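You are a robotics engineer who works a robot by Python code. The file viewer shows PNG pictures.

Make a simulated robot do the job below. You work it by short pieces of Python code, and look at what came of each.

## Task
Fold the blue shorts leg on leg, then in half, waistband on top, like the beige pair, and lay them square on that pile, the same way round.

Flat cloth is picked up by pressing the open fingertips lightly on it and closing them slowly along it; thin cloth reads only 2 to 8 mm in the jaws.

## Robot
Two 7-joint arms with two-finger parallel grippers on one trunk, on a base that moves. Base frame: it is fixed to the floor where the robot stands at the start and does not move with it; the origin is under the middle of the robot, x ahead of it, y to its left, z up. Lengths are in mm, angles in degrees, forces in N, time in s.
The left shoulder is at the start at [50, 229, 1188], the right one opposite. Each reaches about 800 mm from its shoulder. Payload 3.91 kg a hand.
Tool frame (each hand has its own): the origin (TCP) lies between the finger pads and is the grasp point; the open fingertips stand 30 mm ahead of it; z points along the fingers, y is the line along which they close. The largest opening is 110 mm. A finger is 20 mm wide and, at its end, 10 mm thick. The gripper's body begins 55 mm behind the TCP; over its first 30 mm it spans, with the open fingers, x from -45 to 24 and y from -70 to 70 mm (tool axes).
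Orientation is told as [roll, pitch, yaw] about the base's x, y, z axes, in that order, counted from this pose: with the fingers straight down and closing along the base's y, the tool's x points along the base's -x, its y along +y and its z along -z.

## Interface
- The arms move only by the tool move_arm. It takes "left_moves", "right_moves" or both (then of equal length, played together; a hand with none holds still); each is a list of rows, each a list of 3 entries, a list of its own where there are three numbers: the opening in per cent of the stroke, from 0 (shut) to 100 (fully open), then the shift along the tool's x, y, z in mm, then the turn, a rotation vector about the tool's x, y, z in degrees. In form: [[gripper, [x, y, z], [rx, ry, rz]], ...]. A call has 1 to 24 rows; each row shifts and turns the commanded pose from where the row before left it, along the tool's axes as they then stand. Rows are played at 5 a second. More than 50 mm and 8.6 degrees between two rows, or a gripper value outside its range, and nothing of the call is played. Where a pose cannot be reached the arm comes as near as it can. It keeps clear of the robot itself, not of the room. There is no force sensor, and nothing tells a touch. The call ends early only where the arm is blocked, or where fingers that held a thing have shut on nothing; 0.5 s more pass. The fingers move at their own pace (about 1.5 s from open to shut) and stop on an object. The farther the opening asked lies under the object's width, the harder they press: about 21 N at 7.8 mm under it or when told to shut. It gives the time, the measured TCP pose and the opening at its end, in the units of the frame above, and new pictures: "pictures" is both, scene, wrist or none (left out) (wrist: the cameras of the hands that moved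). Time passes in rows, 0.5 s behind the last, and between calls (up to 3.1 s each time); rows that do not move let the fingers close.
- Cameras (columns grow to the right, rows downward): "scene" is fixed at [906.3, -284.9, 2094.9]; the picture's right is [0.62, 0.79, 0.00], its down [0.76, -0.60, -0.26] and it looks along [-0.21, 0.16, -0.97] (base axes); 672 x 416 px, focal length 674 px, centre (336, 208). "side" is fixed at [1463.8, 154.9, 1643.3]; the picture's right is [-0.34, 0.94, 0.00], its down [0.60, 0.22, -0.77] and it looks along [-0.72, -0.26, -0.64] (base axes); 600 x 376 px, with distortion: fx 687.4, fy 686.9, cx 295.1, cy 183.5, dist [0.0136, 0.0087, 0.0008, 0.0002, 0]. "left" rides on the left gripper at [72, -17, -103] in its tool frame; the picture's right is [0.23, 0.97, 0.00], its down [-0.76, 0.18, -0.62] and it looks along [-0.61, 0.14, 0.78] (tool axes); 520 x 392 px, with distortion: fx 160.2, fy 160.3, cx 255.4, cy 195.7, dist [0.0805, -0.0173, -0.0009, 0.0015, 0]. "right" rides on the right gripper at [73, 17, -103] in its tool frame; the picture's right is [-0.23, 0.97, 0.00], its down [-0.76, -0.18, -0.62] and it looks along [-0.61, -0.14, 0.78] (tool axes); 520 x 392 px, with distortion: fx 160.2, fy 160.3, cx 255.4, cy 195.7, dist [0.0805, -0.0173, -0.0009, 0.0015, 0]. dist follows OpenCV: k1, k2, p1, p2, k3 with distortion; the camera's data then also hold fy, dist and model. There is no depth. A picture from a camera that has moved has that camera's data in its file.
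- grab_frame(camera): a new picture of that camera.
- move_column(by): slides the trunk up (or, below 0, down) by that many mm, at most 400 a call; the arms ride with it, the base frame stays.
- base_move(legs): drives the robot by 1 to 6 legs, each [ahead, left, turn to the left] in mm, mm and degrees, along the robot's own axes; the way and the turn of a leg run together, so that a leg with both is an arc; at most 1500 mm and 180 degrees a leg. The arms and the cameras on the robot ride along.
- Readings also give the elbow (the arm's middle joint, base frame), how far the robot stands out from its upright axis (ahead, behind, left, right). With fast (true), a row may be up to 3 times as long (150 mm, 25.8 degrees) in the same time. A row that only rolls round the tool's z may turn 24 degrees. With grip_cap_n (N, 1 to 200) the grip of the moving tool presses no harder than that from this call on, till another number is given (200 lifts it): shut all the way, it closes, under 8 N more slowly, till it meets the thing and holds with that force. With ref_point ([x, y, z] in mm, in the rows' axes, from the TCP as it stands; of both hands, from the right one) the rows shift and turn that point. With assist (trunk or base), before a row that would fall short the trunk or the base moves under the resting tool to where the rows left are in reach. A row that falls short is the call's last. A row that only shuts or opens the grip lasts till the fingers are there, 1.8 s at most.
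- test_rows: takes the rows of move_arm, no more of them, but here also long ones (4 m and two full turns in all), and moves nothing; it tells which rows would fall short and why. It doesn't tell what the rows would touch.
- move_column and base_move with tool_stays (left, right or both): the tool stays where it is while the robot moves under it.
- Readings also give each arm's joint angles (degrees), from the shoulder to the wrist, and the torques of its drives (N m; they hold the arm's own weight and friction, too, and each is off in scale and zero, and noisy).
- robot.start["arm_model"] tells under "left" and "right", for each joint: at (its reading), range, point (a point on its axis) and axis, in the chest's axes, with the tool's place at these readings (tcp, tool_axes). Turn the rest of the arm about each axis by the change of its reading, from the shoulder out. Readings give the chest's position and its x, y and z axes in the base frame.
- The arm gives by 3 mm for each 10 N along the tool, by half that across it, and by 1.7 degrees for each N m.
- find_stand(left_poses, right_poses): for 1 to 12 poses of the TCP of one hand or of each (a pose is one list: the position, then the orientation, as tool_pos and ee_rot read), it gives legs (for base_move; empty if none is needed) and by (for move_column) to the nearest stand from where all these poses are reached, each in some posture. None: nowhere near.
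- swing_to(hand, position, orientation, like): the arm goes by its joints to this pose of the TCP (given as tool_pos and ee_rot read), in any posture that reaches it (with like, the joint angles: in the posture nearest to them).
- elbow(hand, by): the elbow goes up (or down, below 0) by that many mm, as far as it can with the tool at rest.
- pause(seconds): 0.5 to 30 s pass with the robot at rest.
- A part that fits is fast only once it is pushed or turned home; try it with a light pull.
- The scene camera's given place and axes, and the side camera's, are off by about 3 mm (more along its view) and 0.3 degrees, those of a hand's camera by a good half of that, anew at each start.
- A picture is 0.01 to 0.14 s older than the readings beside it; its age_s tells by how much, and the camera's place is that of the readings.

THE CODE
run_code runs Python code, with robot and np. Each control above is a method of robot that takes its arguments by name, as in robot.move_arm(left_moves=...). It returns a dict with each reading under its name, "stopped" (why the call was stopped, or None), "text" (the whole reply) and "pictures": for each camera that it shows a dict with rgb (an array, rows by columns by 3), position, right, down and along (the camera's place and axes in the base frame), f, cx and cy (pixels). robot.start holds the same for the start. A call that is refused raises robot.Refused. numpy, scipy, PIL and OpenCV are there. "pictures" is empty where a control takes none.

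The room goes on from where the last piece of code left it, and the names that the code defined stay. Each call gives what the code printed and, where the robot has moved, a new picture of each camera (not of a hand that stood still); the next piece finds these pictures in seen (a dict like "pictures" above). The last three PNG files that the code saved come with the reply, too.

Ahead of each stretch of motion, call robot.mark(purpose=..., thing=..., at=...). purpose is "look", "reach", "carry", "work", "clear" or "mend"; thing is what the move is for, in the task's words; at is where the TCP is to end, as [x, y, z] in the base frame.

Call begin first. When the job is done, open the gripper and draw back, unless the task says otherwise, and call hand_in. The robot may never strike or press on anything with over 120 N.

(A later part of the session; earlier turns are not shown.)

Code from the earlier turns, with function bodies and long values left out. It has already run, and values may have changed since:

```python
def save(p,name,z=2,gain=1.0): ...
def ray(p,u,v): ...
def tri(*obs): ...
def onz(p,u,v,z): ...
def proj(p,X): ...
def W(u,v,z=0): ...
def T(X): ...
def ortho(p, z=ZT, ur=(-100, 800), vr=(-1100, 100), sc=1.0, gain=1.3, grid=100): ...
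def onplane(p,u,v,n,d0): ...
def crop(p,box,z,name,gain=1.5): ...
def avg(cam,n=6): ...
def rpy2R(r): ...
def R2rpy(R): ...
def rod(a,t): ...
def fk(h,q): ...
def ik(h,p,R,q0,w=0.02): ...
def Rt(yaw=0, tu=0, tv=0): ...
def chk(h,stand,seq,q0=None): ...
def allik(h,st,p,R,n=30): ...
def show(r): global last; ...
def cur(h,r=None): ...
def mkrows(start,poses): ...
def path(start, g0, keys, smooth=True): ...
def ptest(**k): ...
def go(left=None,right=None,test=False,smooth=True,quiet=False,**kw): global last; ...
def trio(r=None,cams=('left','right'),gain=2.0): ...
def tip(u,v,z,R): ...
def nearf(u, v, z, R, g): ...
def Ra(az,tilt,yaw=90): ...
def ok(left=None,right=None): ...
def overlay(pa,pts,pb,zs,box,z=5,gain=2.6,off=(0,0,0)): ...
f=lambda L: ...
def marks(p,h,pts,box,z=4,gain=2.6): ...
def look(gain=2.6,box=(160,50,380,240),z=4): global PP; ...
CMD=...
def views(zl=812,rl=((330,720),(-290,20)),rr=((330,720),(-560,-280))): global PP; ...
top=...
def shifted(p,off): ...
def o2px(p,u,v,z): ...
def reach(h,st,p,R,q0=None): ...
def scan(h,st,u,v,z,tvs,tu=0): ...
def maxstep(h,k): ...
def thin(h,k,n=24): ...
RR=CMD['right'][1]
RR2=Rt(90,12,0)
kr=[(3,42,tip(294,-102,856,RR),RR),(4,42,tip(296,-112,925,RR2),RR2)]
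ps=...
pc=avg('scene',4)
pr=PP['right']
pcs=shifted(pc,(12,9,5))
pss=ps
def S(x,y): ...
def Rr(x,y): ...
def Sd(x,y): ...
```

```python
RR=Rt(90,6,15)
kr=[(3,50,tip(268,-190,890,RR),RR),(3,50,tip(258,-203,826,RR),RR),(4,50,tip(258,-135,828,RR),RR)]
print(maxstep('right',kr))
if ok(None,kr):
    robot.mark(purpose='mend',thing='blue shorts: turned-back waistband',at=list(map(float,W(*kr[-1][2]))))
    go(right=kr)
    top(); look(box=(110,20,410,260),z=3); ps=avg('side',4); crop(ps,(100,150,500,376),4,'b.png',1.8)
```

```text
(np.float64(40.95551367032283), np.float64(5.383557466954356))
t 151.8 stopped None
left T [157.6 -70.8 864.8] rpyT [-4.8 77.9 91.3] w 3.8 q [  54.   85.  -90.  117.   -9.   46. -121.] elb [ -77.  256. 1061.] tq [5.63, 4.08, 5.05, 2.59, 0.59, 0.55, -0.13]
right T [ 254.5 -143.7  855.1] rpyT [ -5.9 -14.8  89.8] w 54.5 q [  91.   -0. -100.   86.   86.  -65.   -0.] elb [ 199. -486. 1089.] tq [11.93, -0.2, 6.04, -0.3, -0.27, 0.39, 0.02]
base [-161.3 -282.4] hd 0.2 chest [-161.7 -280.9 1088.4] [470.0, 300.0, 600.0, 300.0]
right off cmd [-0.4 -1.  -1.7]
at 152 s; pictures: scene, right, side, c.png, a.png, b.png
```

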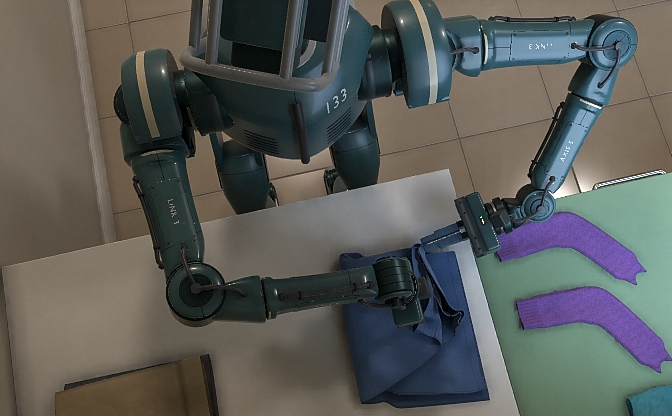

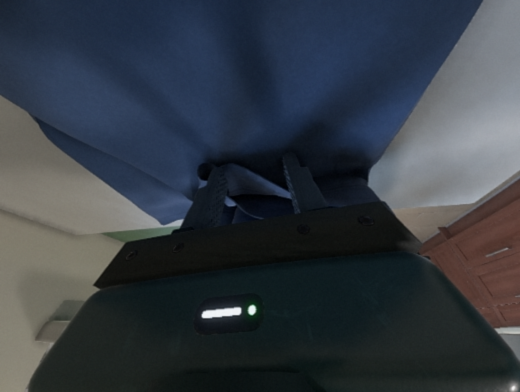

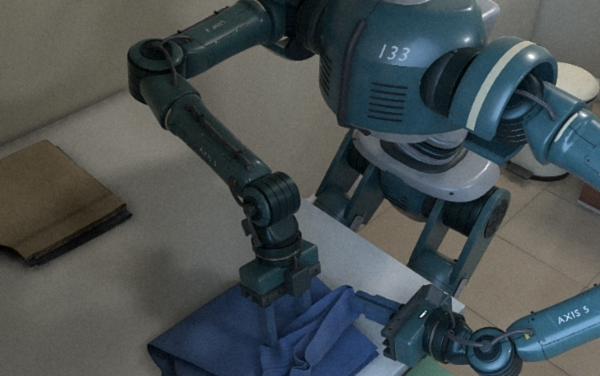

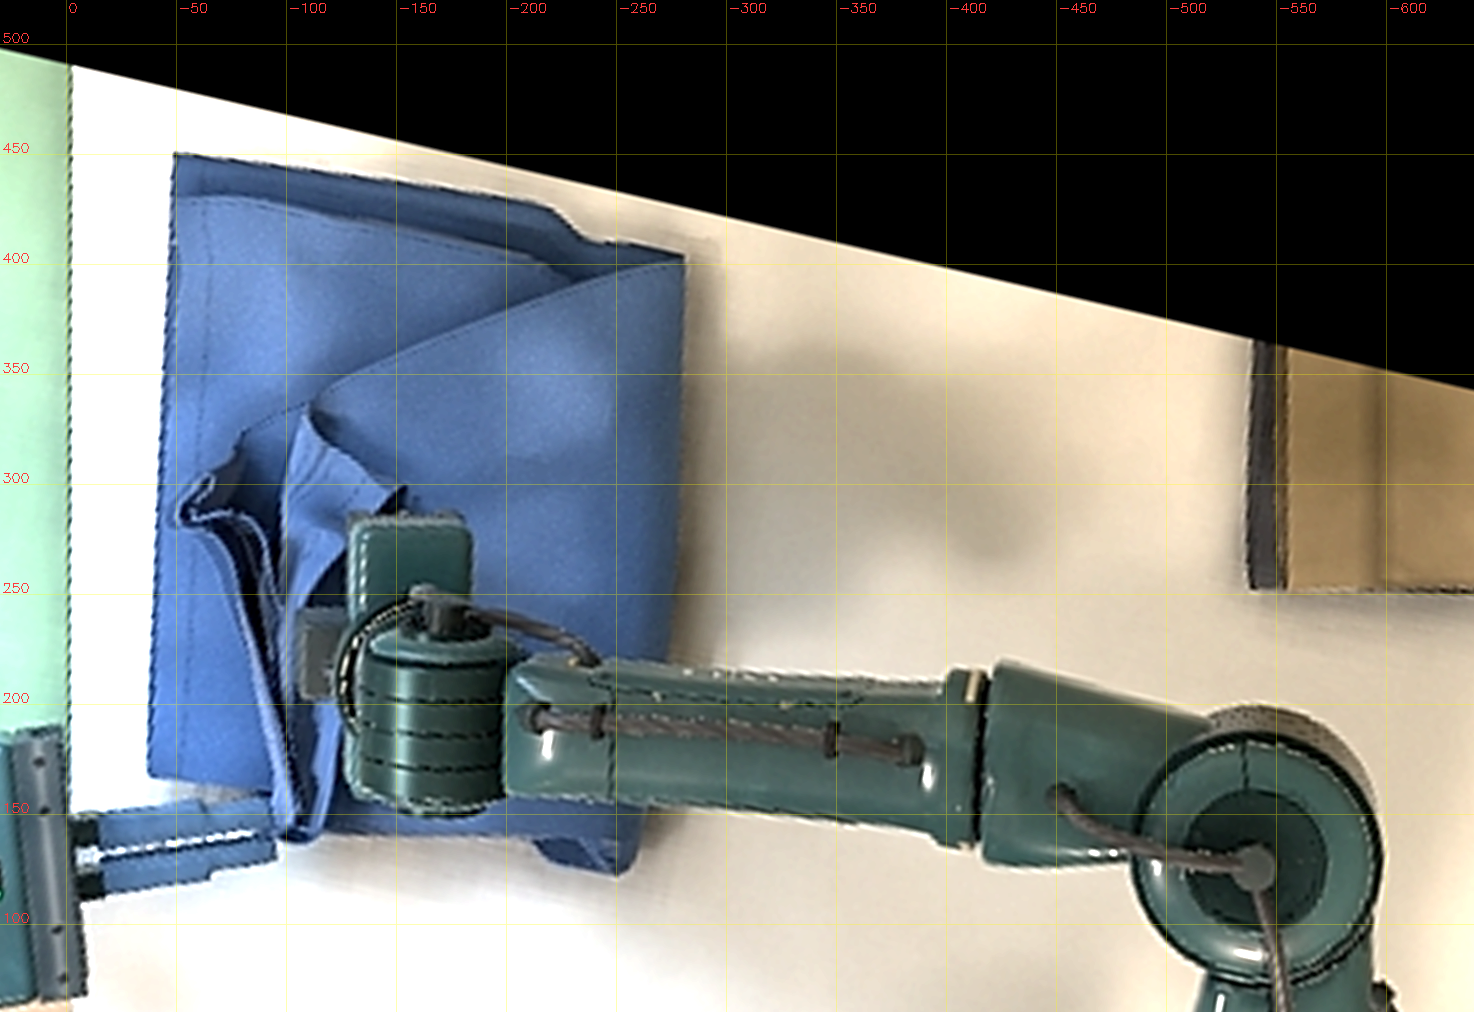

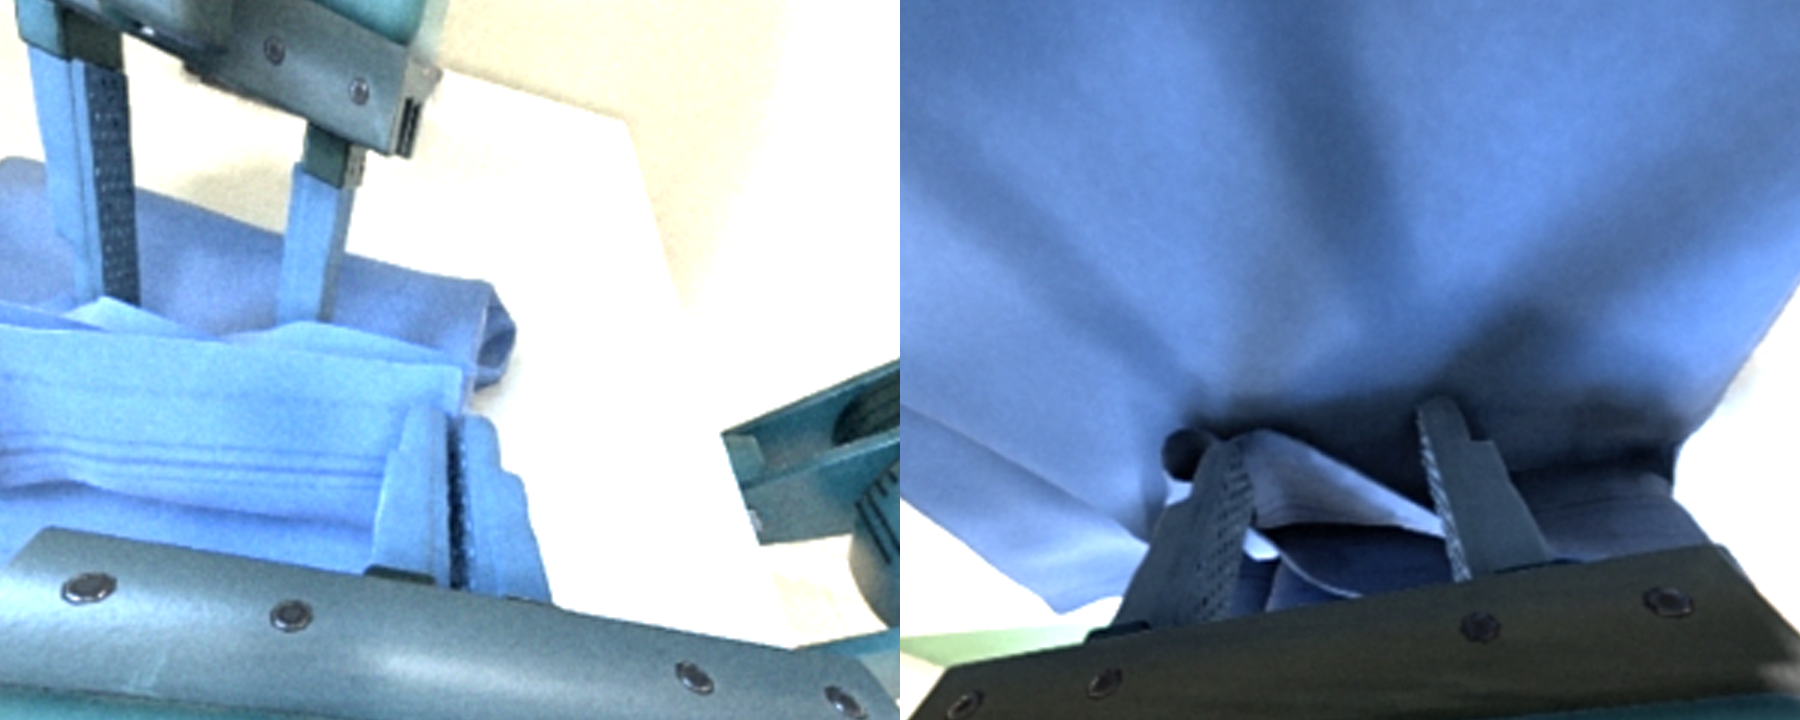

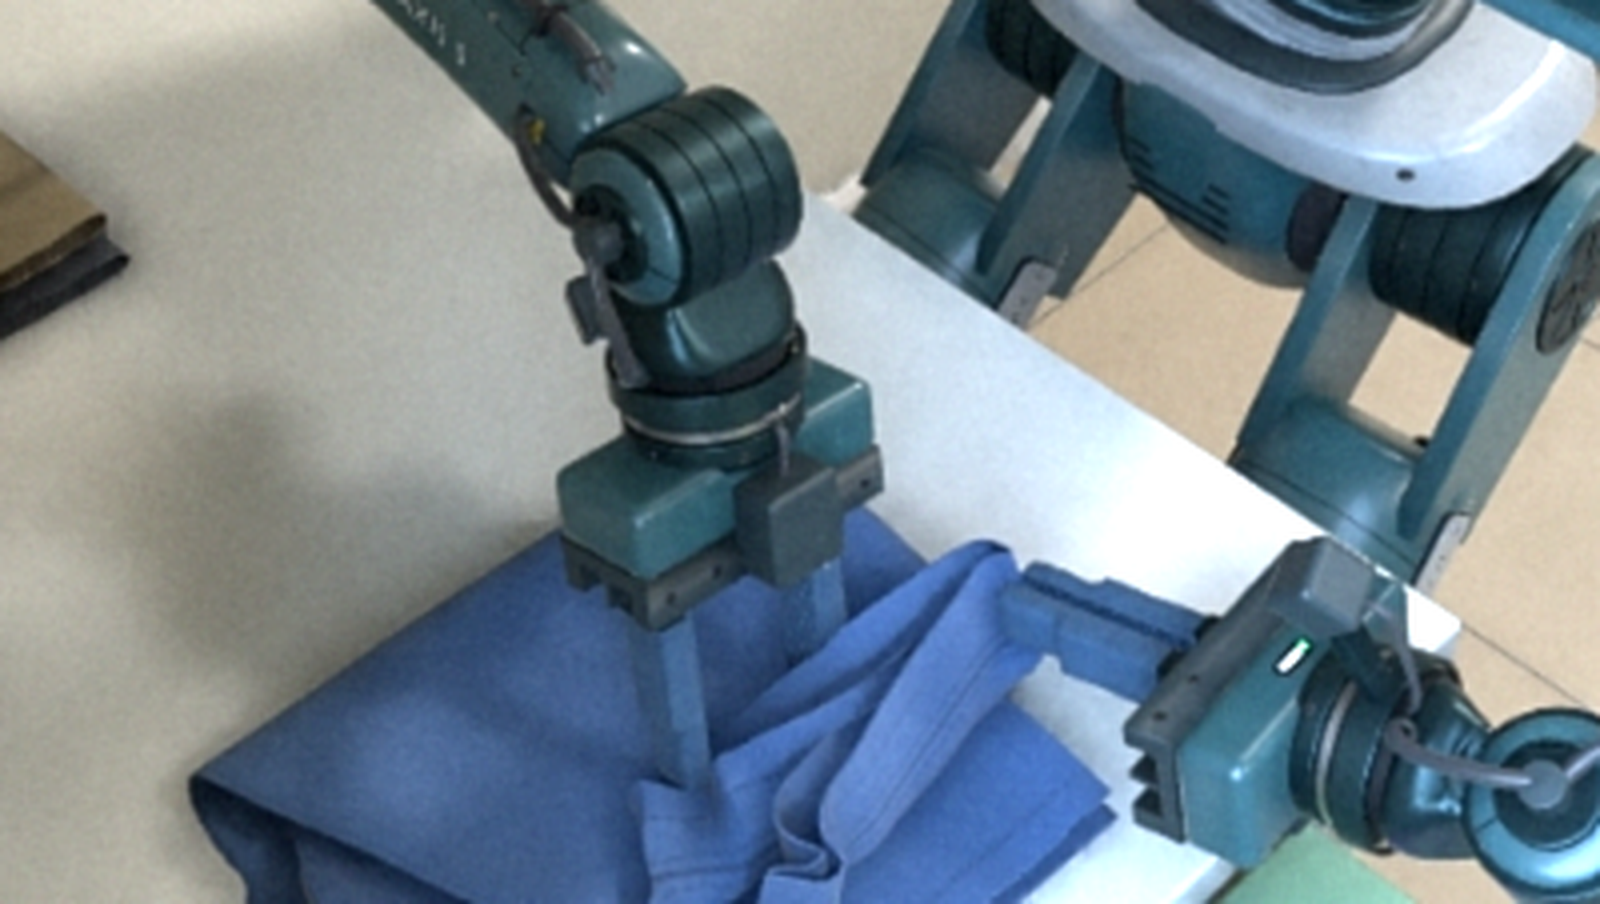

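```python
RR=Rt(90,6,28)
kr=[(4,50,tip(256,-92,834,RR),RR)]
print(maxstep('right',kr))
if ok(None,kr):
    robot.mark(purpose='mend',thing='blue shorts: turned-back waistband',at=list(map(float,W(*kr[-1][2]))))
    go(right=kr)
    top(); look(box=(110,20,410,260),z=3); ps=avg('side',4); crop(ps,(100,150,500,376),4,'b.png',1.8)
```

```text
(np.float64(9.23187954860764), np.float64(3.249834457322404))
t 153.5 stopped None
left T [157.6 -70.6 864.7] rpyT [-4.8 77.8 91.4] w 3.8 q [  54.   85.  -90.  117.   -9.   46. -121.] elb [ -77.  256. 1061.] tq [6.18, 4.51, 4.82, 2.82, 0.54, 0.57, -0.17]
right T [ 253.  -107.4  859. ] rpyT [ -5.9 -27.8  90.1] w 54.8 q [ 87.   0. -98.  87.  82. -54.   1.] elb [ 199. -492. 1070.] tq [11.38, -1.04, 6.6, 0.13, -0.13, 0.74, 0.0]
base [-161.3 -282.4] hd 0.2 chest [-161.6 -280.9 1089. ] [460.0, 300.0, 600.0, 300.0]
right off cmd [ 0.1 -1.4 -1.3]
at 154 s; pictures: scene, right, side, c.png, a.png, b.png
```

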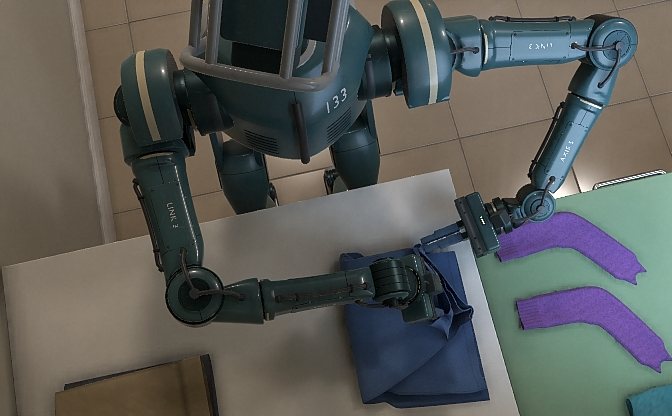

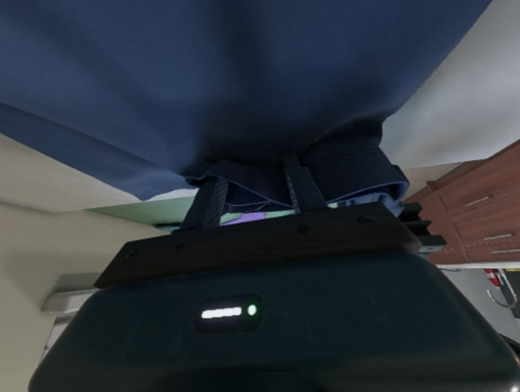

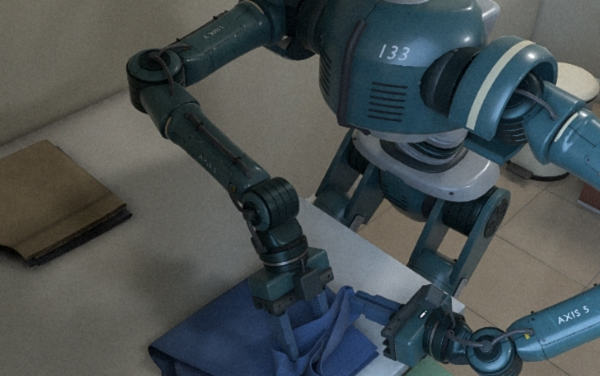

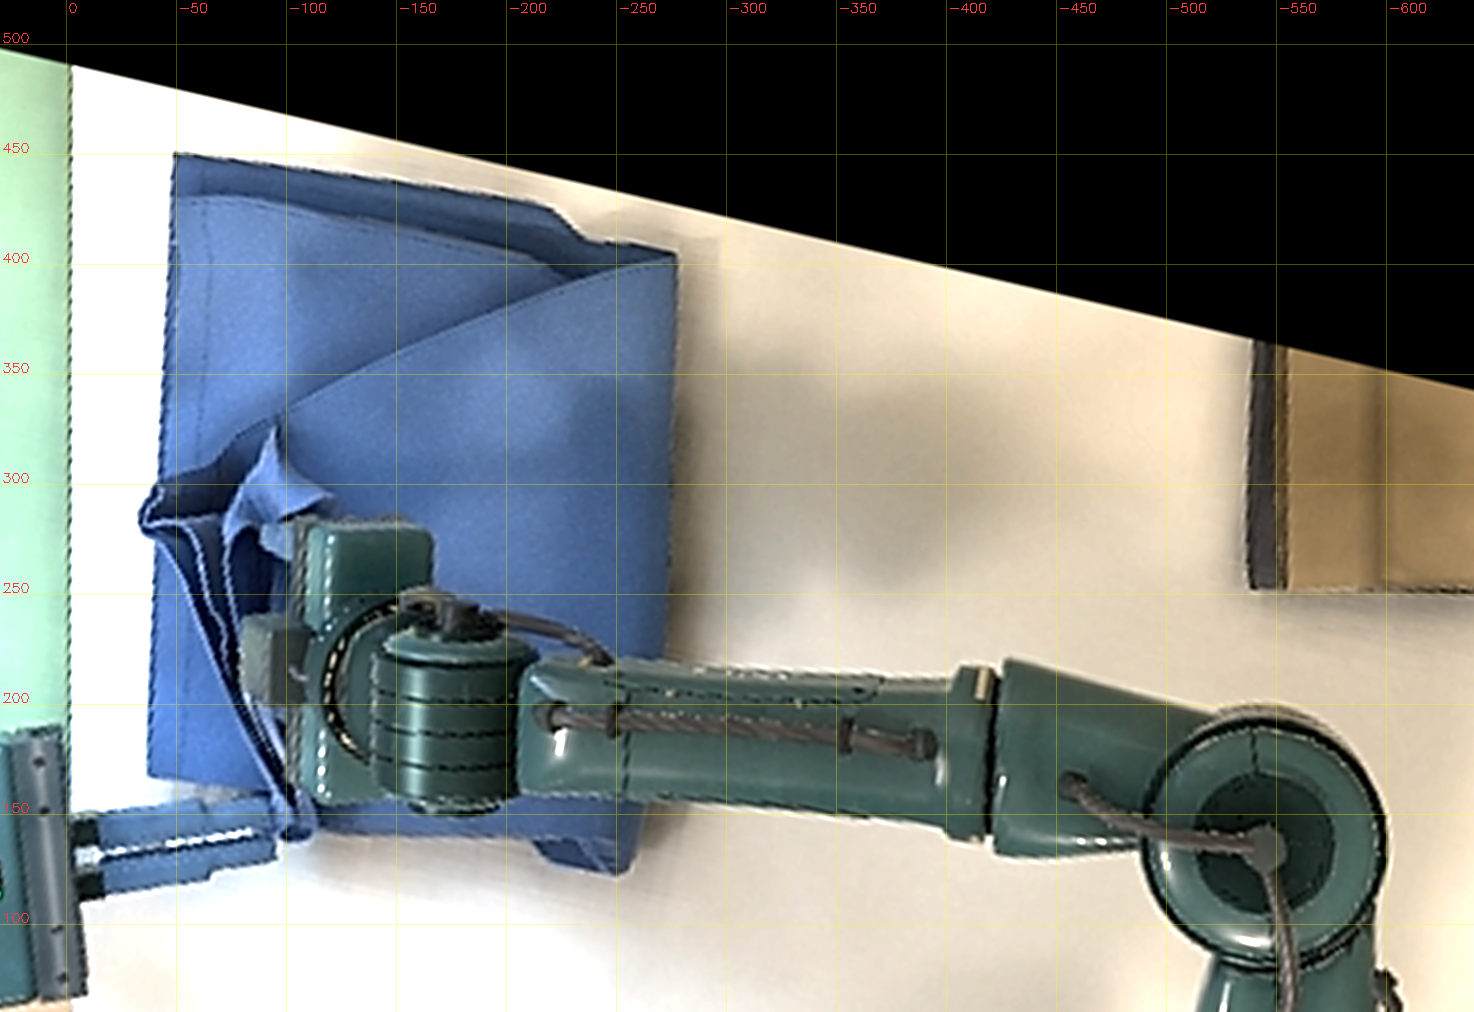

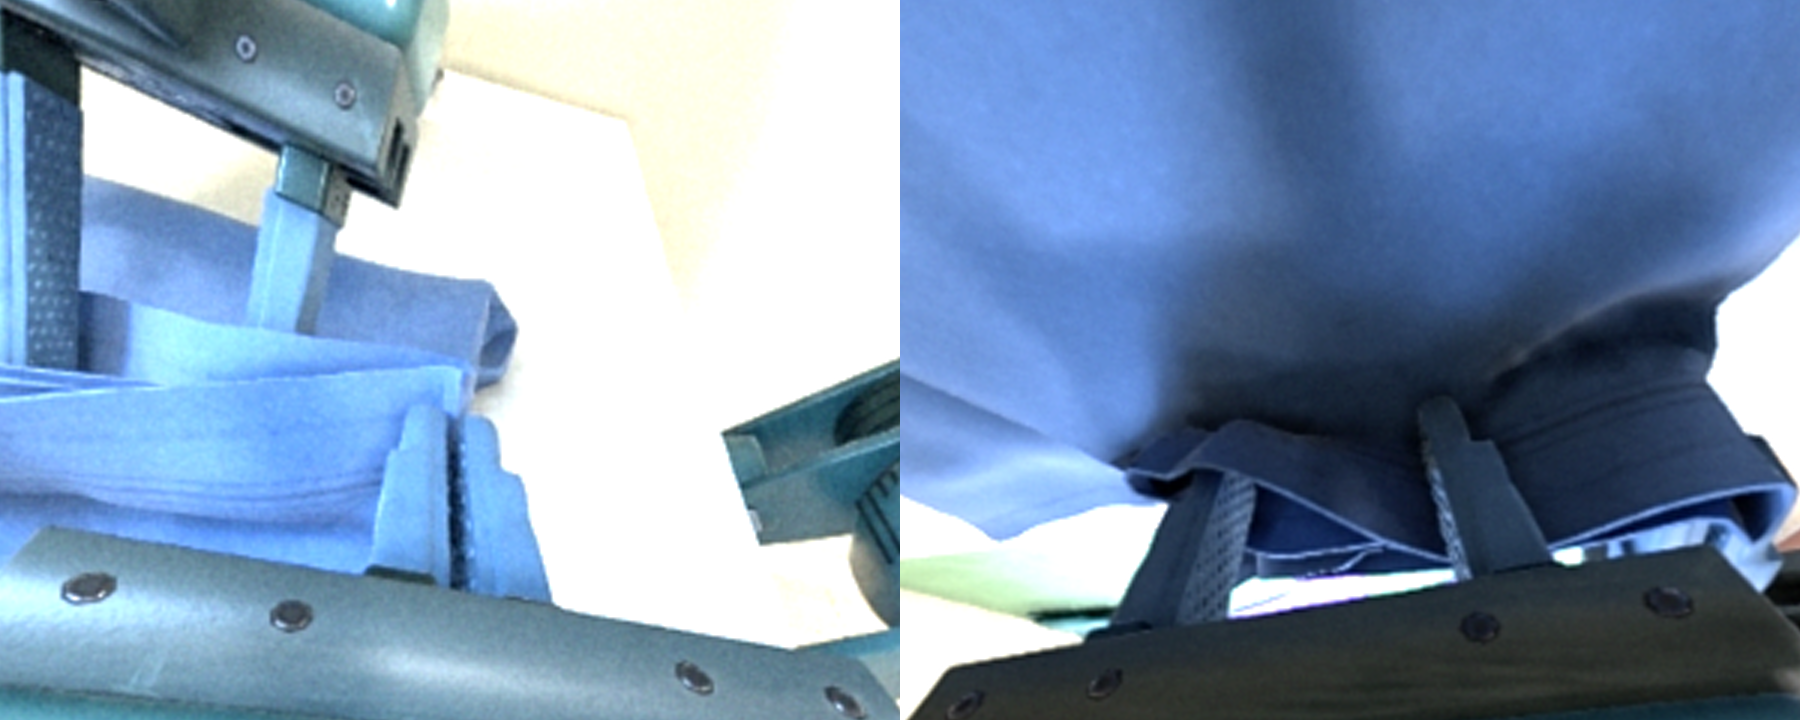

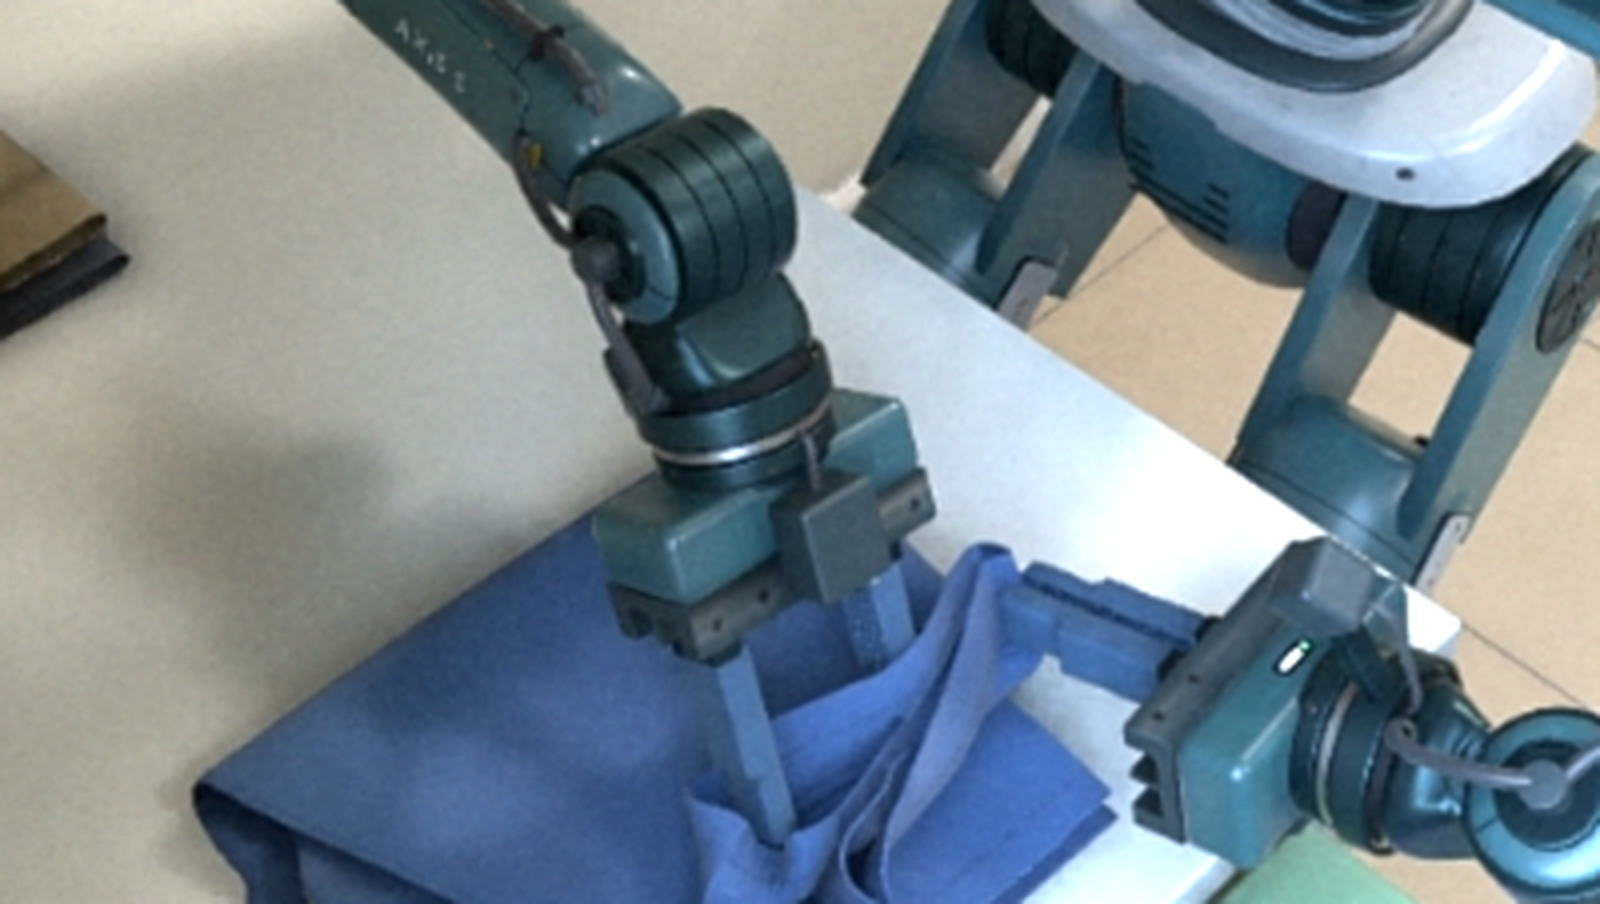

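```python
RR=Rt(90,6,15);RL=CMD['left'][1];RL2=Rt(90,10,-66)
kr=[(3,50,tip(256,-72,850,Rt(90,6,22)),Rt(90,6,22)),(4,50,tip(256,-45,847,RR),RR)]
kl=[(3,30,tip(158,-88,858,RL),RL),(4,35,tip(135,-15,890,RL2),RL2)]
print(maxstep('right',kr),maxstep('left',kl))
if ok(kl,kr):
    robot.mark(purpose='work',thing='blue shorts: lay the waistband over onto the hems',at=list(map(float,W(*kr[-1][2]))))
    go(left=kl,right=kr)
    top(); look(box=(110,20,410,260),z=3); ps=avg('side',4); crop(ps,(100,150,500,376),4,'b.png',1.8)
```

```text
(np.float64(11.221243246628246), np.float64(1.9999504993874224)) (np.float64(29.53693619859717), np.float64(3.1612625642296783))
t 155.9 stopped None
left T [130.   12.3 902.3] rpyT [-9.3 66.1 90.6] w 37.5 q [  60.  104.  -88.  121.  -19.   54. -111.] elb [-161.  254. 1116.] tq [3.12, 4.66, 5.63, 1.37, 0.65, 0.36, -0.12]
right T [252.8 -53.3 874.7] rpyT [ -6.1 -14.8  90.1] w 54.5 q [ 91. -18. -97.  66.  89. -68.  -5.] elb [ 178. -395. 1089.] tq [11.31, 0.0, 5.11, -0.39, -0.28, 0.37, 0.05]
base [-161.3 -282.4] hd 0.2 chest [-161.3 -280.8 1087.6] [460.0, 300.0, 590.0, 300.0]
left off cmd [0.2 0.3 0.3]
right off cmd [-0.  -0.5 -1.1]
at 156 s; pictures: scene, right, left, side, c.png, a.png, b.png
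```

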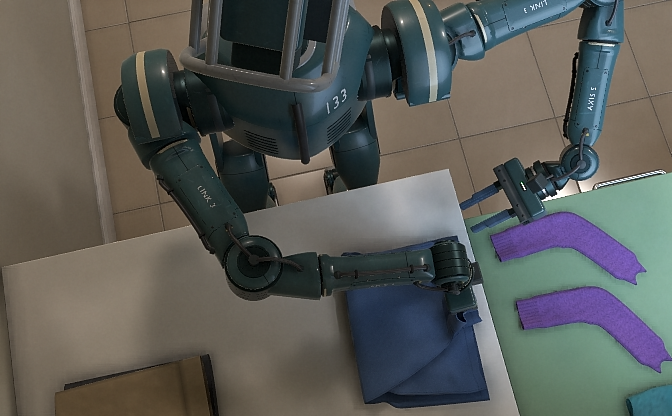

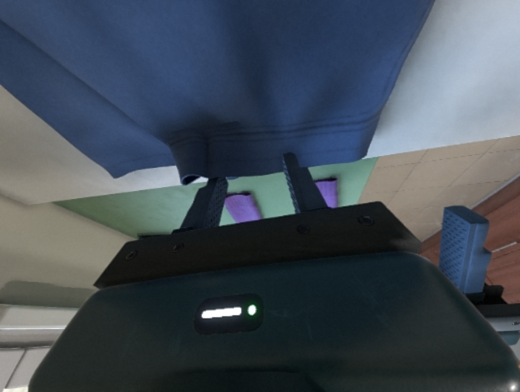

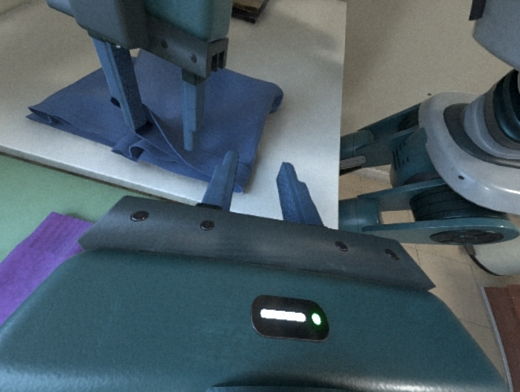

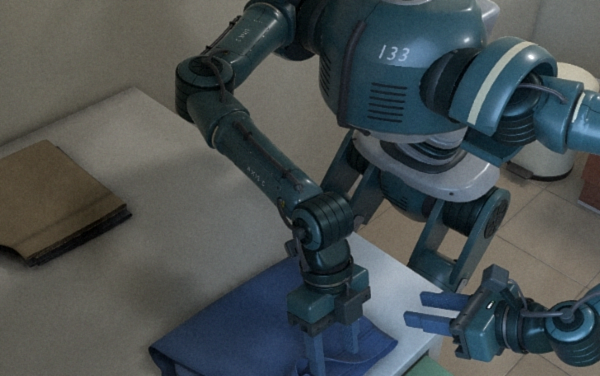

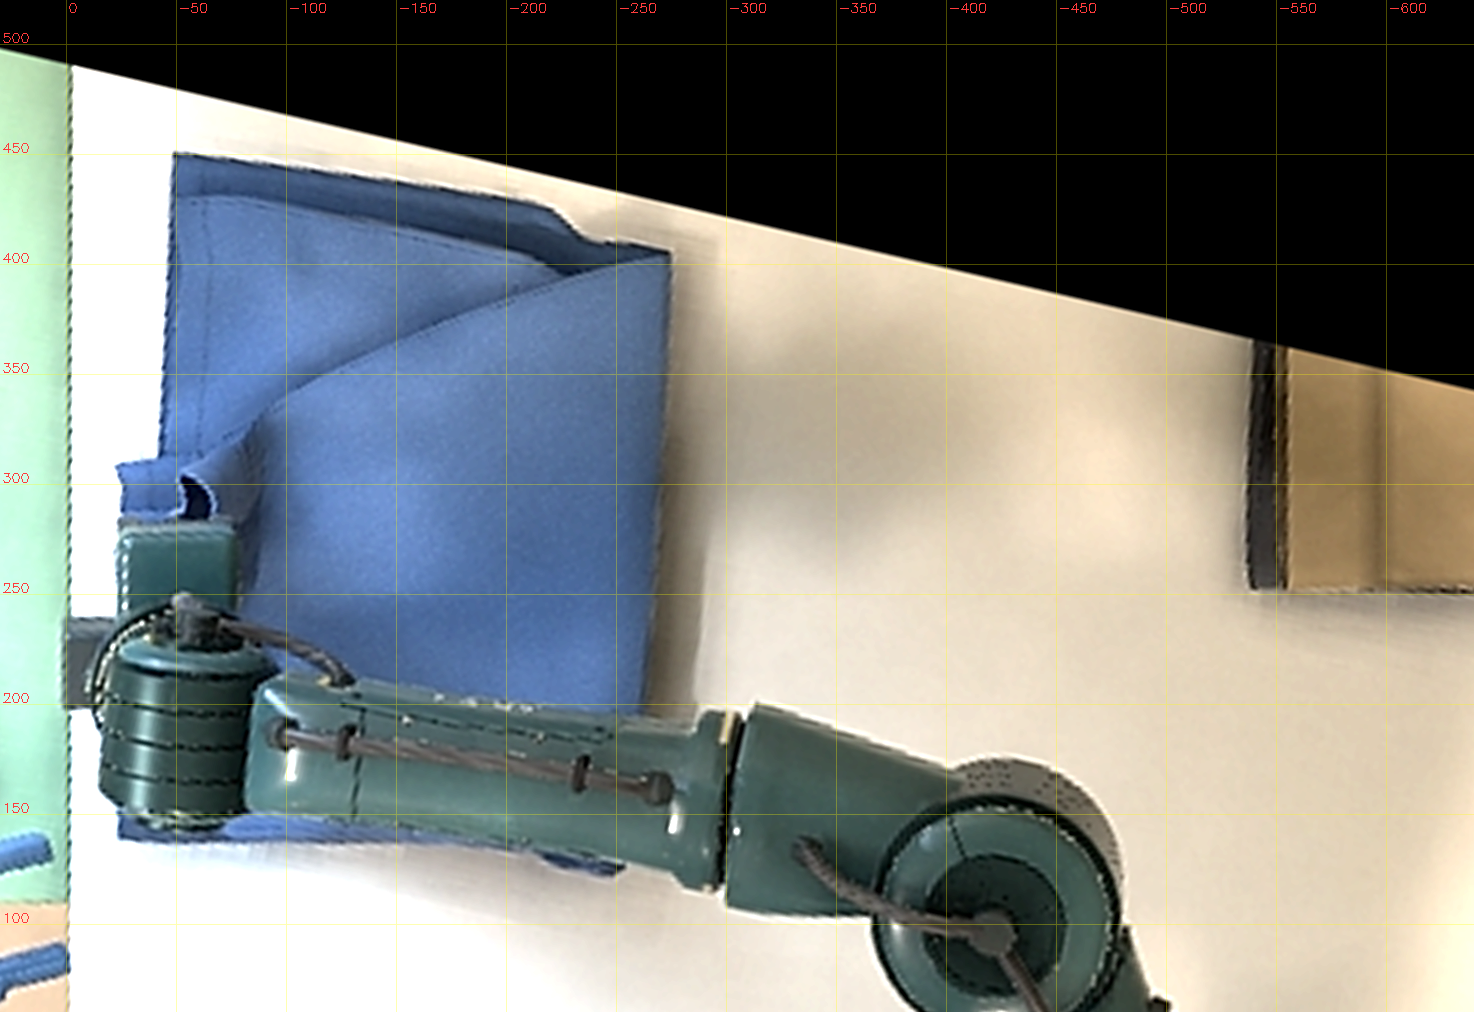

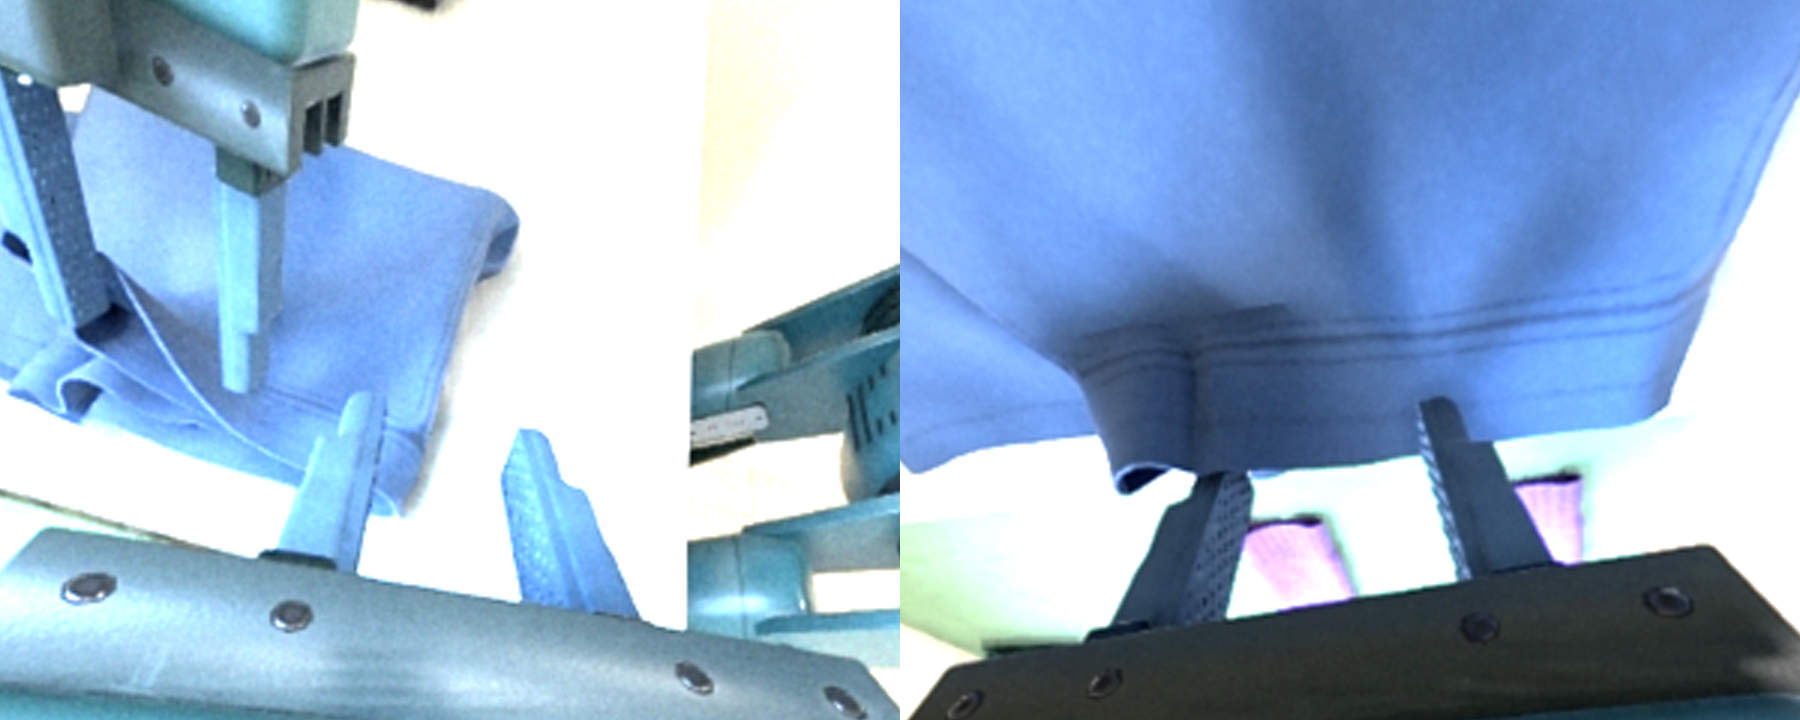

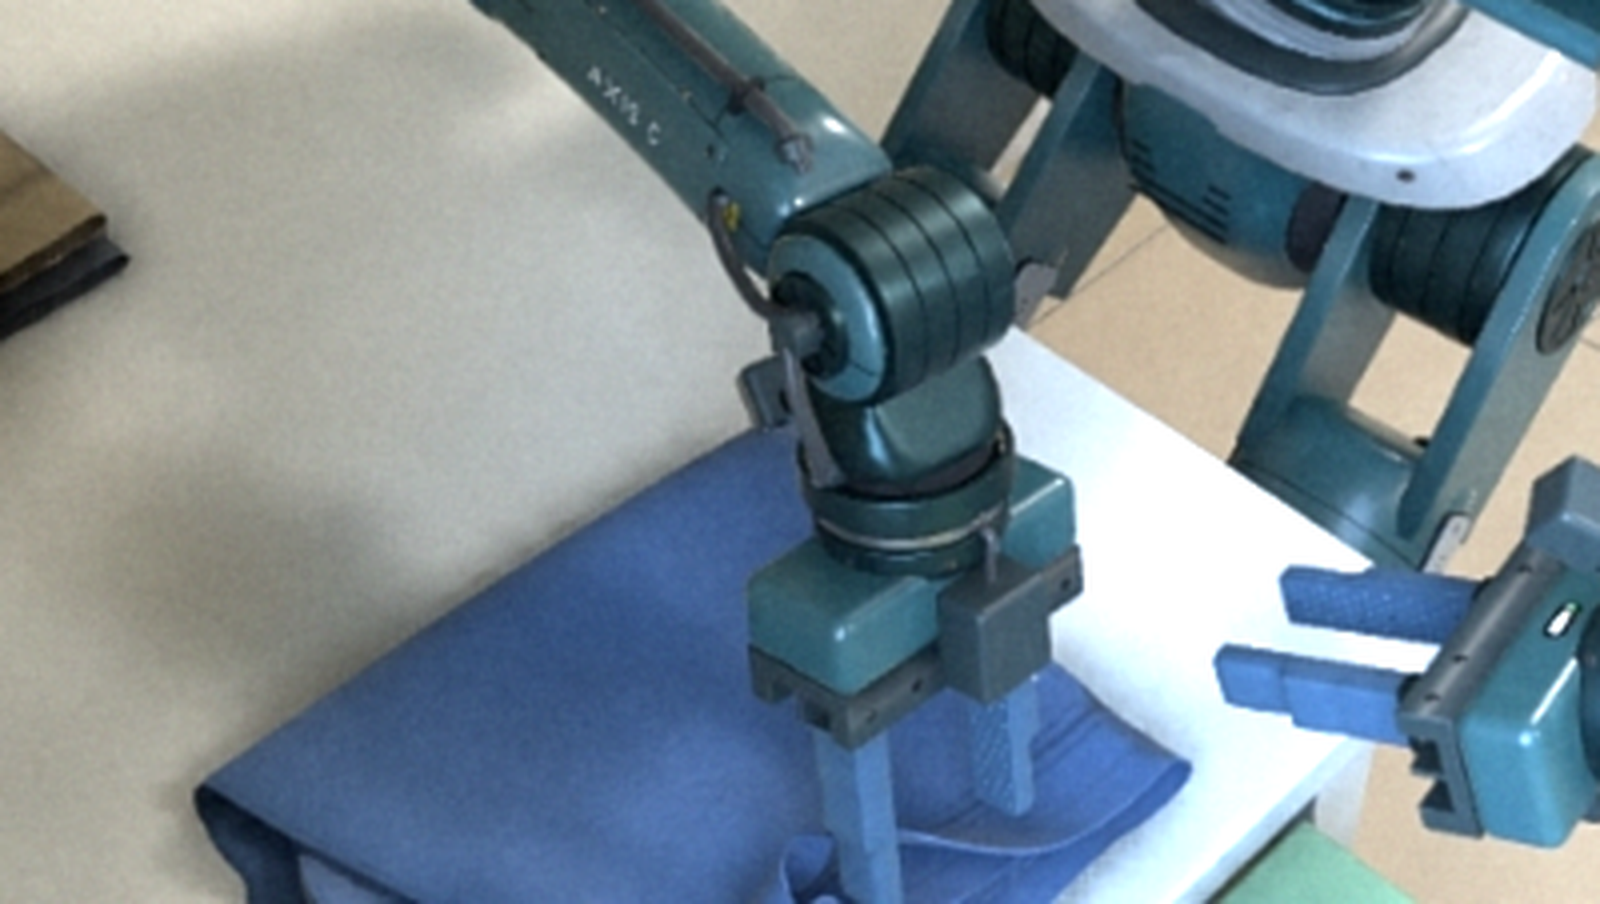

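```python
RR=Rt(90,6,24)
kr=[(2,50,tip(256,-22,852,RR),RR),(3,50,tip(256,-24,905,RR),RR)]
print(maxstep('right',kr))
if ok(None,kr):
    robot.mark(purpose='clear',thing='blue shorts: waistband',at=list(map(float,W(*kr[-1][2]))))
    go(right=kr)
    top(); look(box=(60,20,360,260),z=3); ps=avg('side',4); crop(ps,(100,150,500,376),4,'b.png',1.8)
```

```text
(np.float64(25.22371304943029), np.float64(4.499613872322824))
t 157.5 stopped None
left T [130.   12.6 902.2] rpyT [-9.4 66.1 90.6] w 37.5 q [  60.  104.  -87.  122.  -19.   54. -111.] elb [-162.  254. 1115.] tq [3.52, 4.13, 5.22, 1.38, 0.68, 0.27, -0.12]
right T [253.8 -36.8 930.6] rpyT [ -5.8 -23.9  90. ] w 54.5 q [ 94. -15. -91.  69.  91. -65.  -4.] elb [ 183. -410. 1107.] tq [11.1, -0.53, 5.87, -1.03, -0.03, 0.37, -0.07]
base [-161.3 -282.4] hd 0.2 chest [-161.5 -280.7 1085.8] [470.0, 300.0, 590.0, 300.0]
right off cmd [ 0.9 -0.7 -1.7]
at 157 s; pictures: scene, right, side, c.png, a.png, b.png
```

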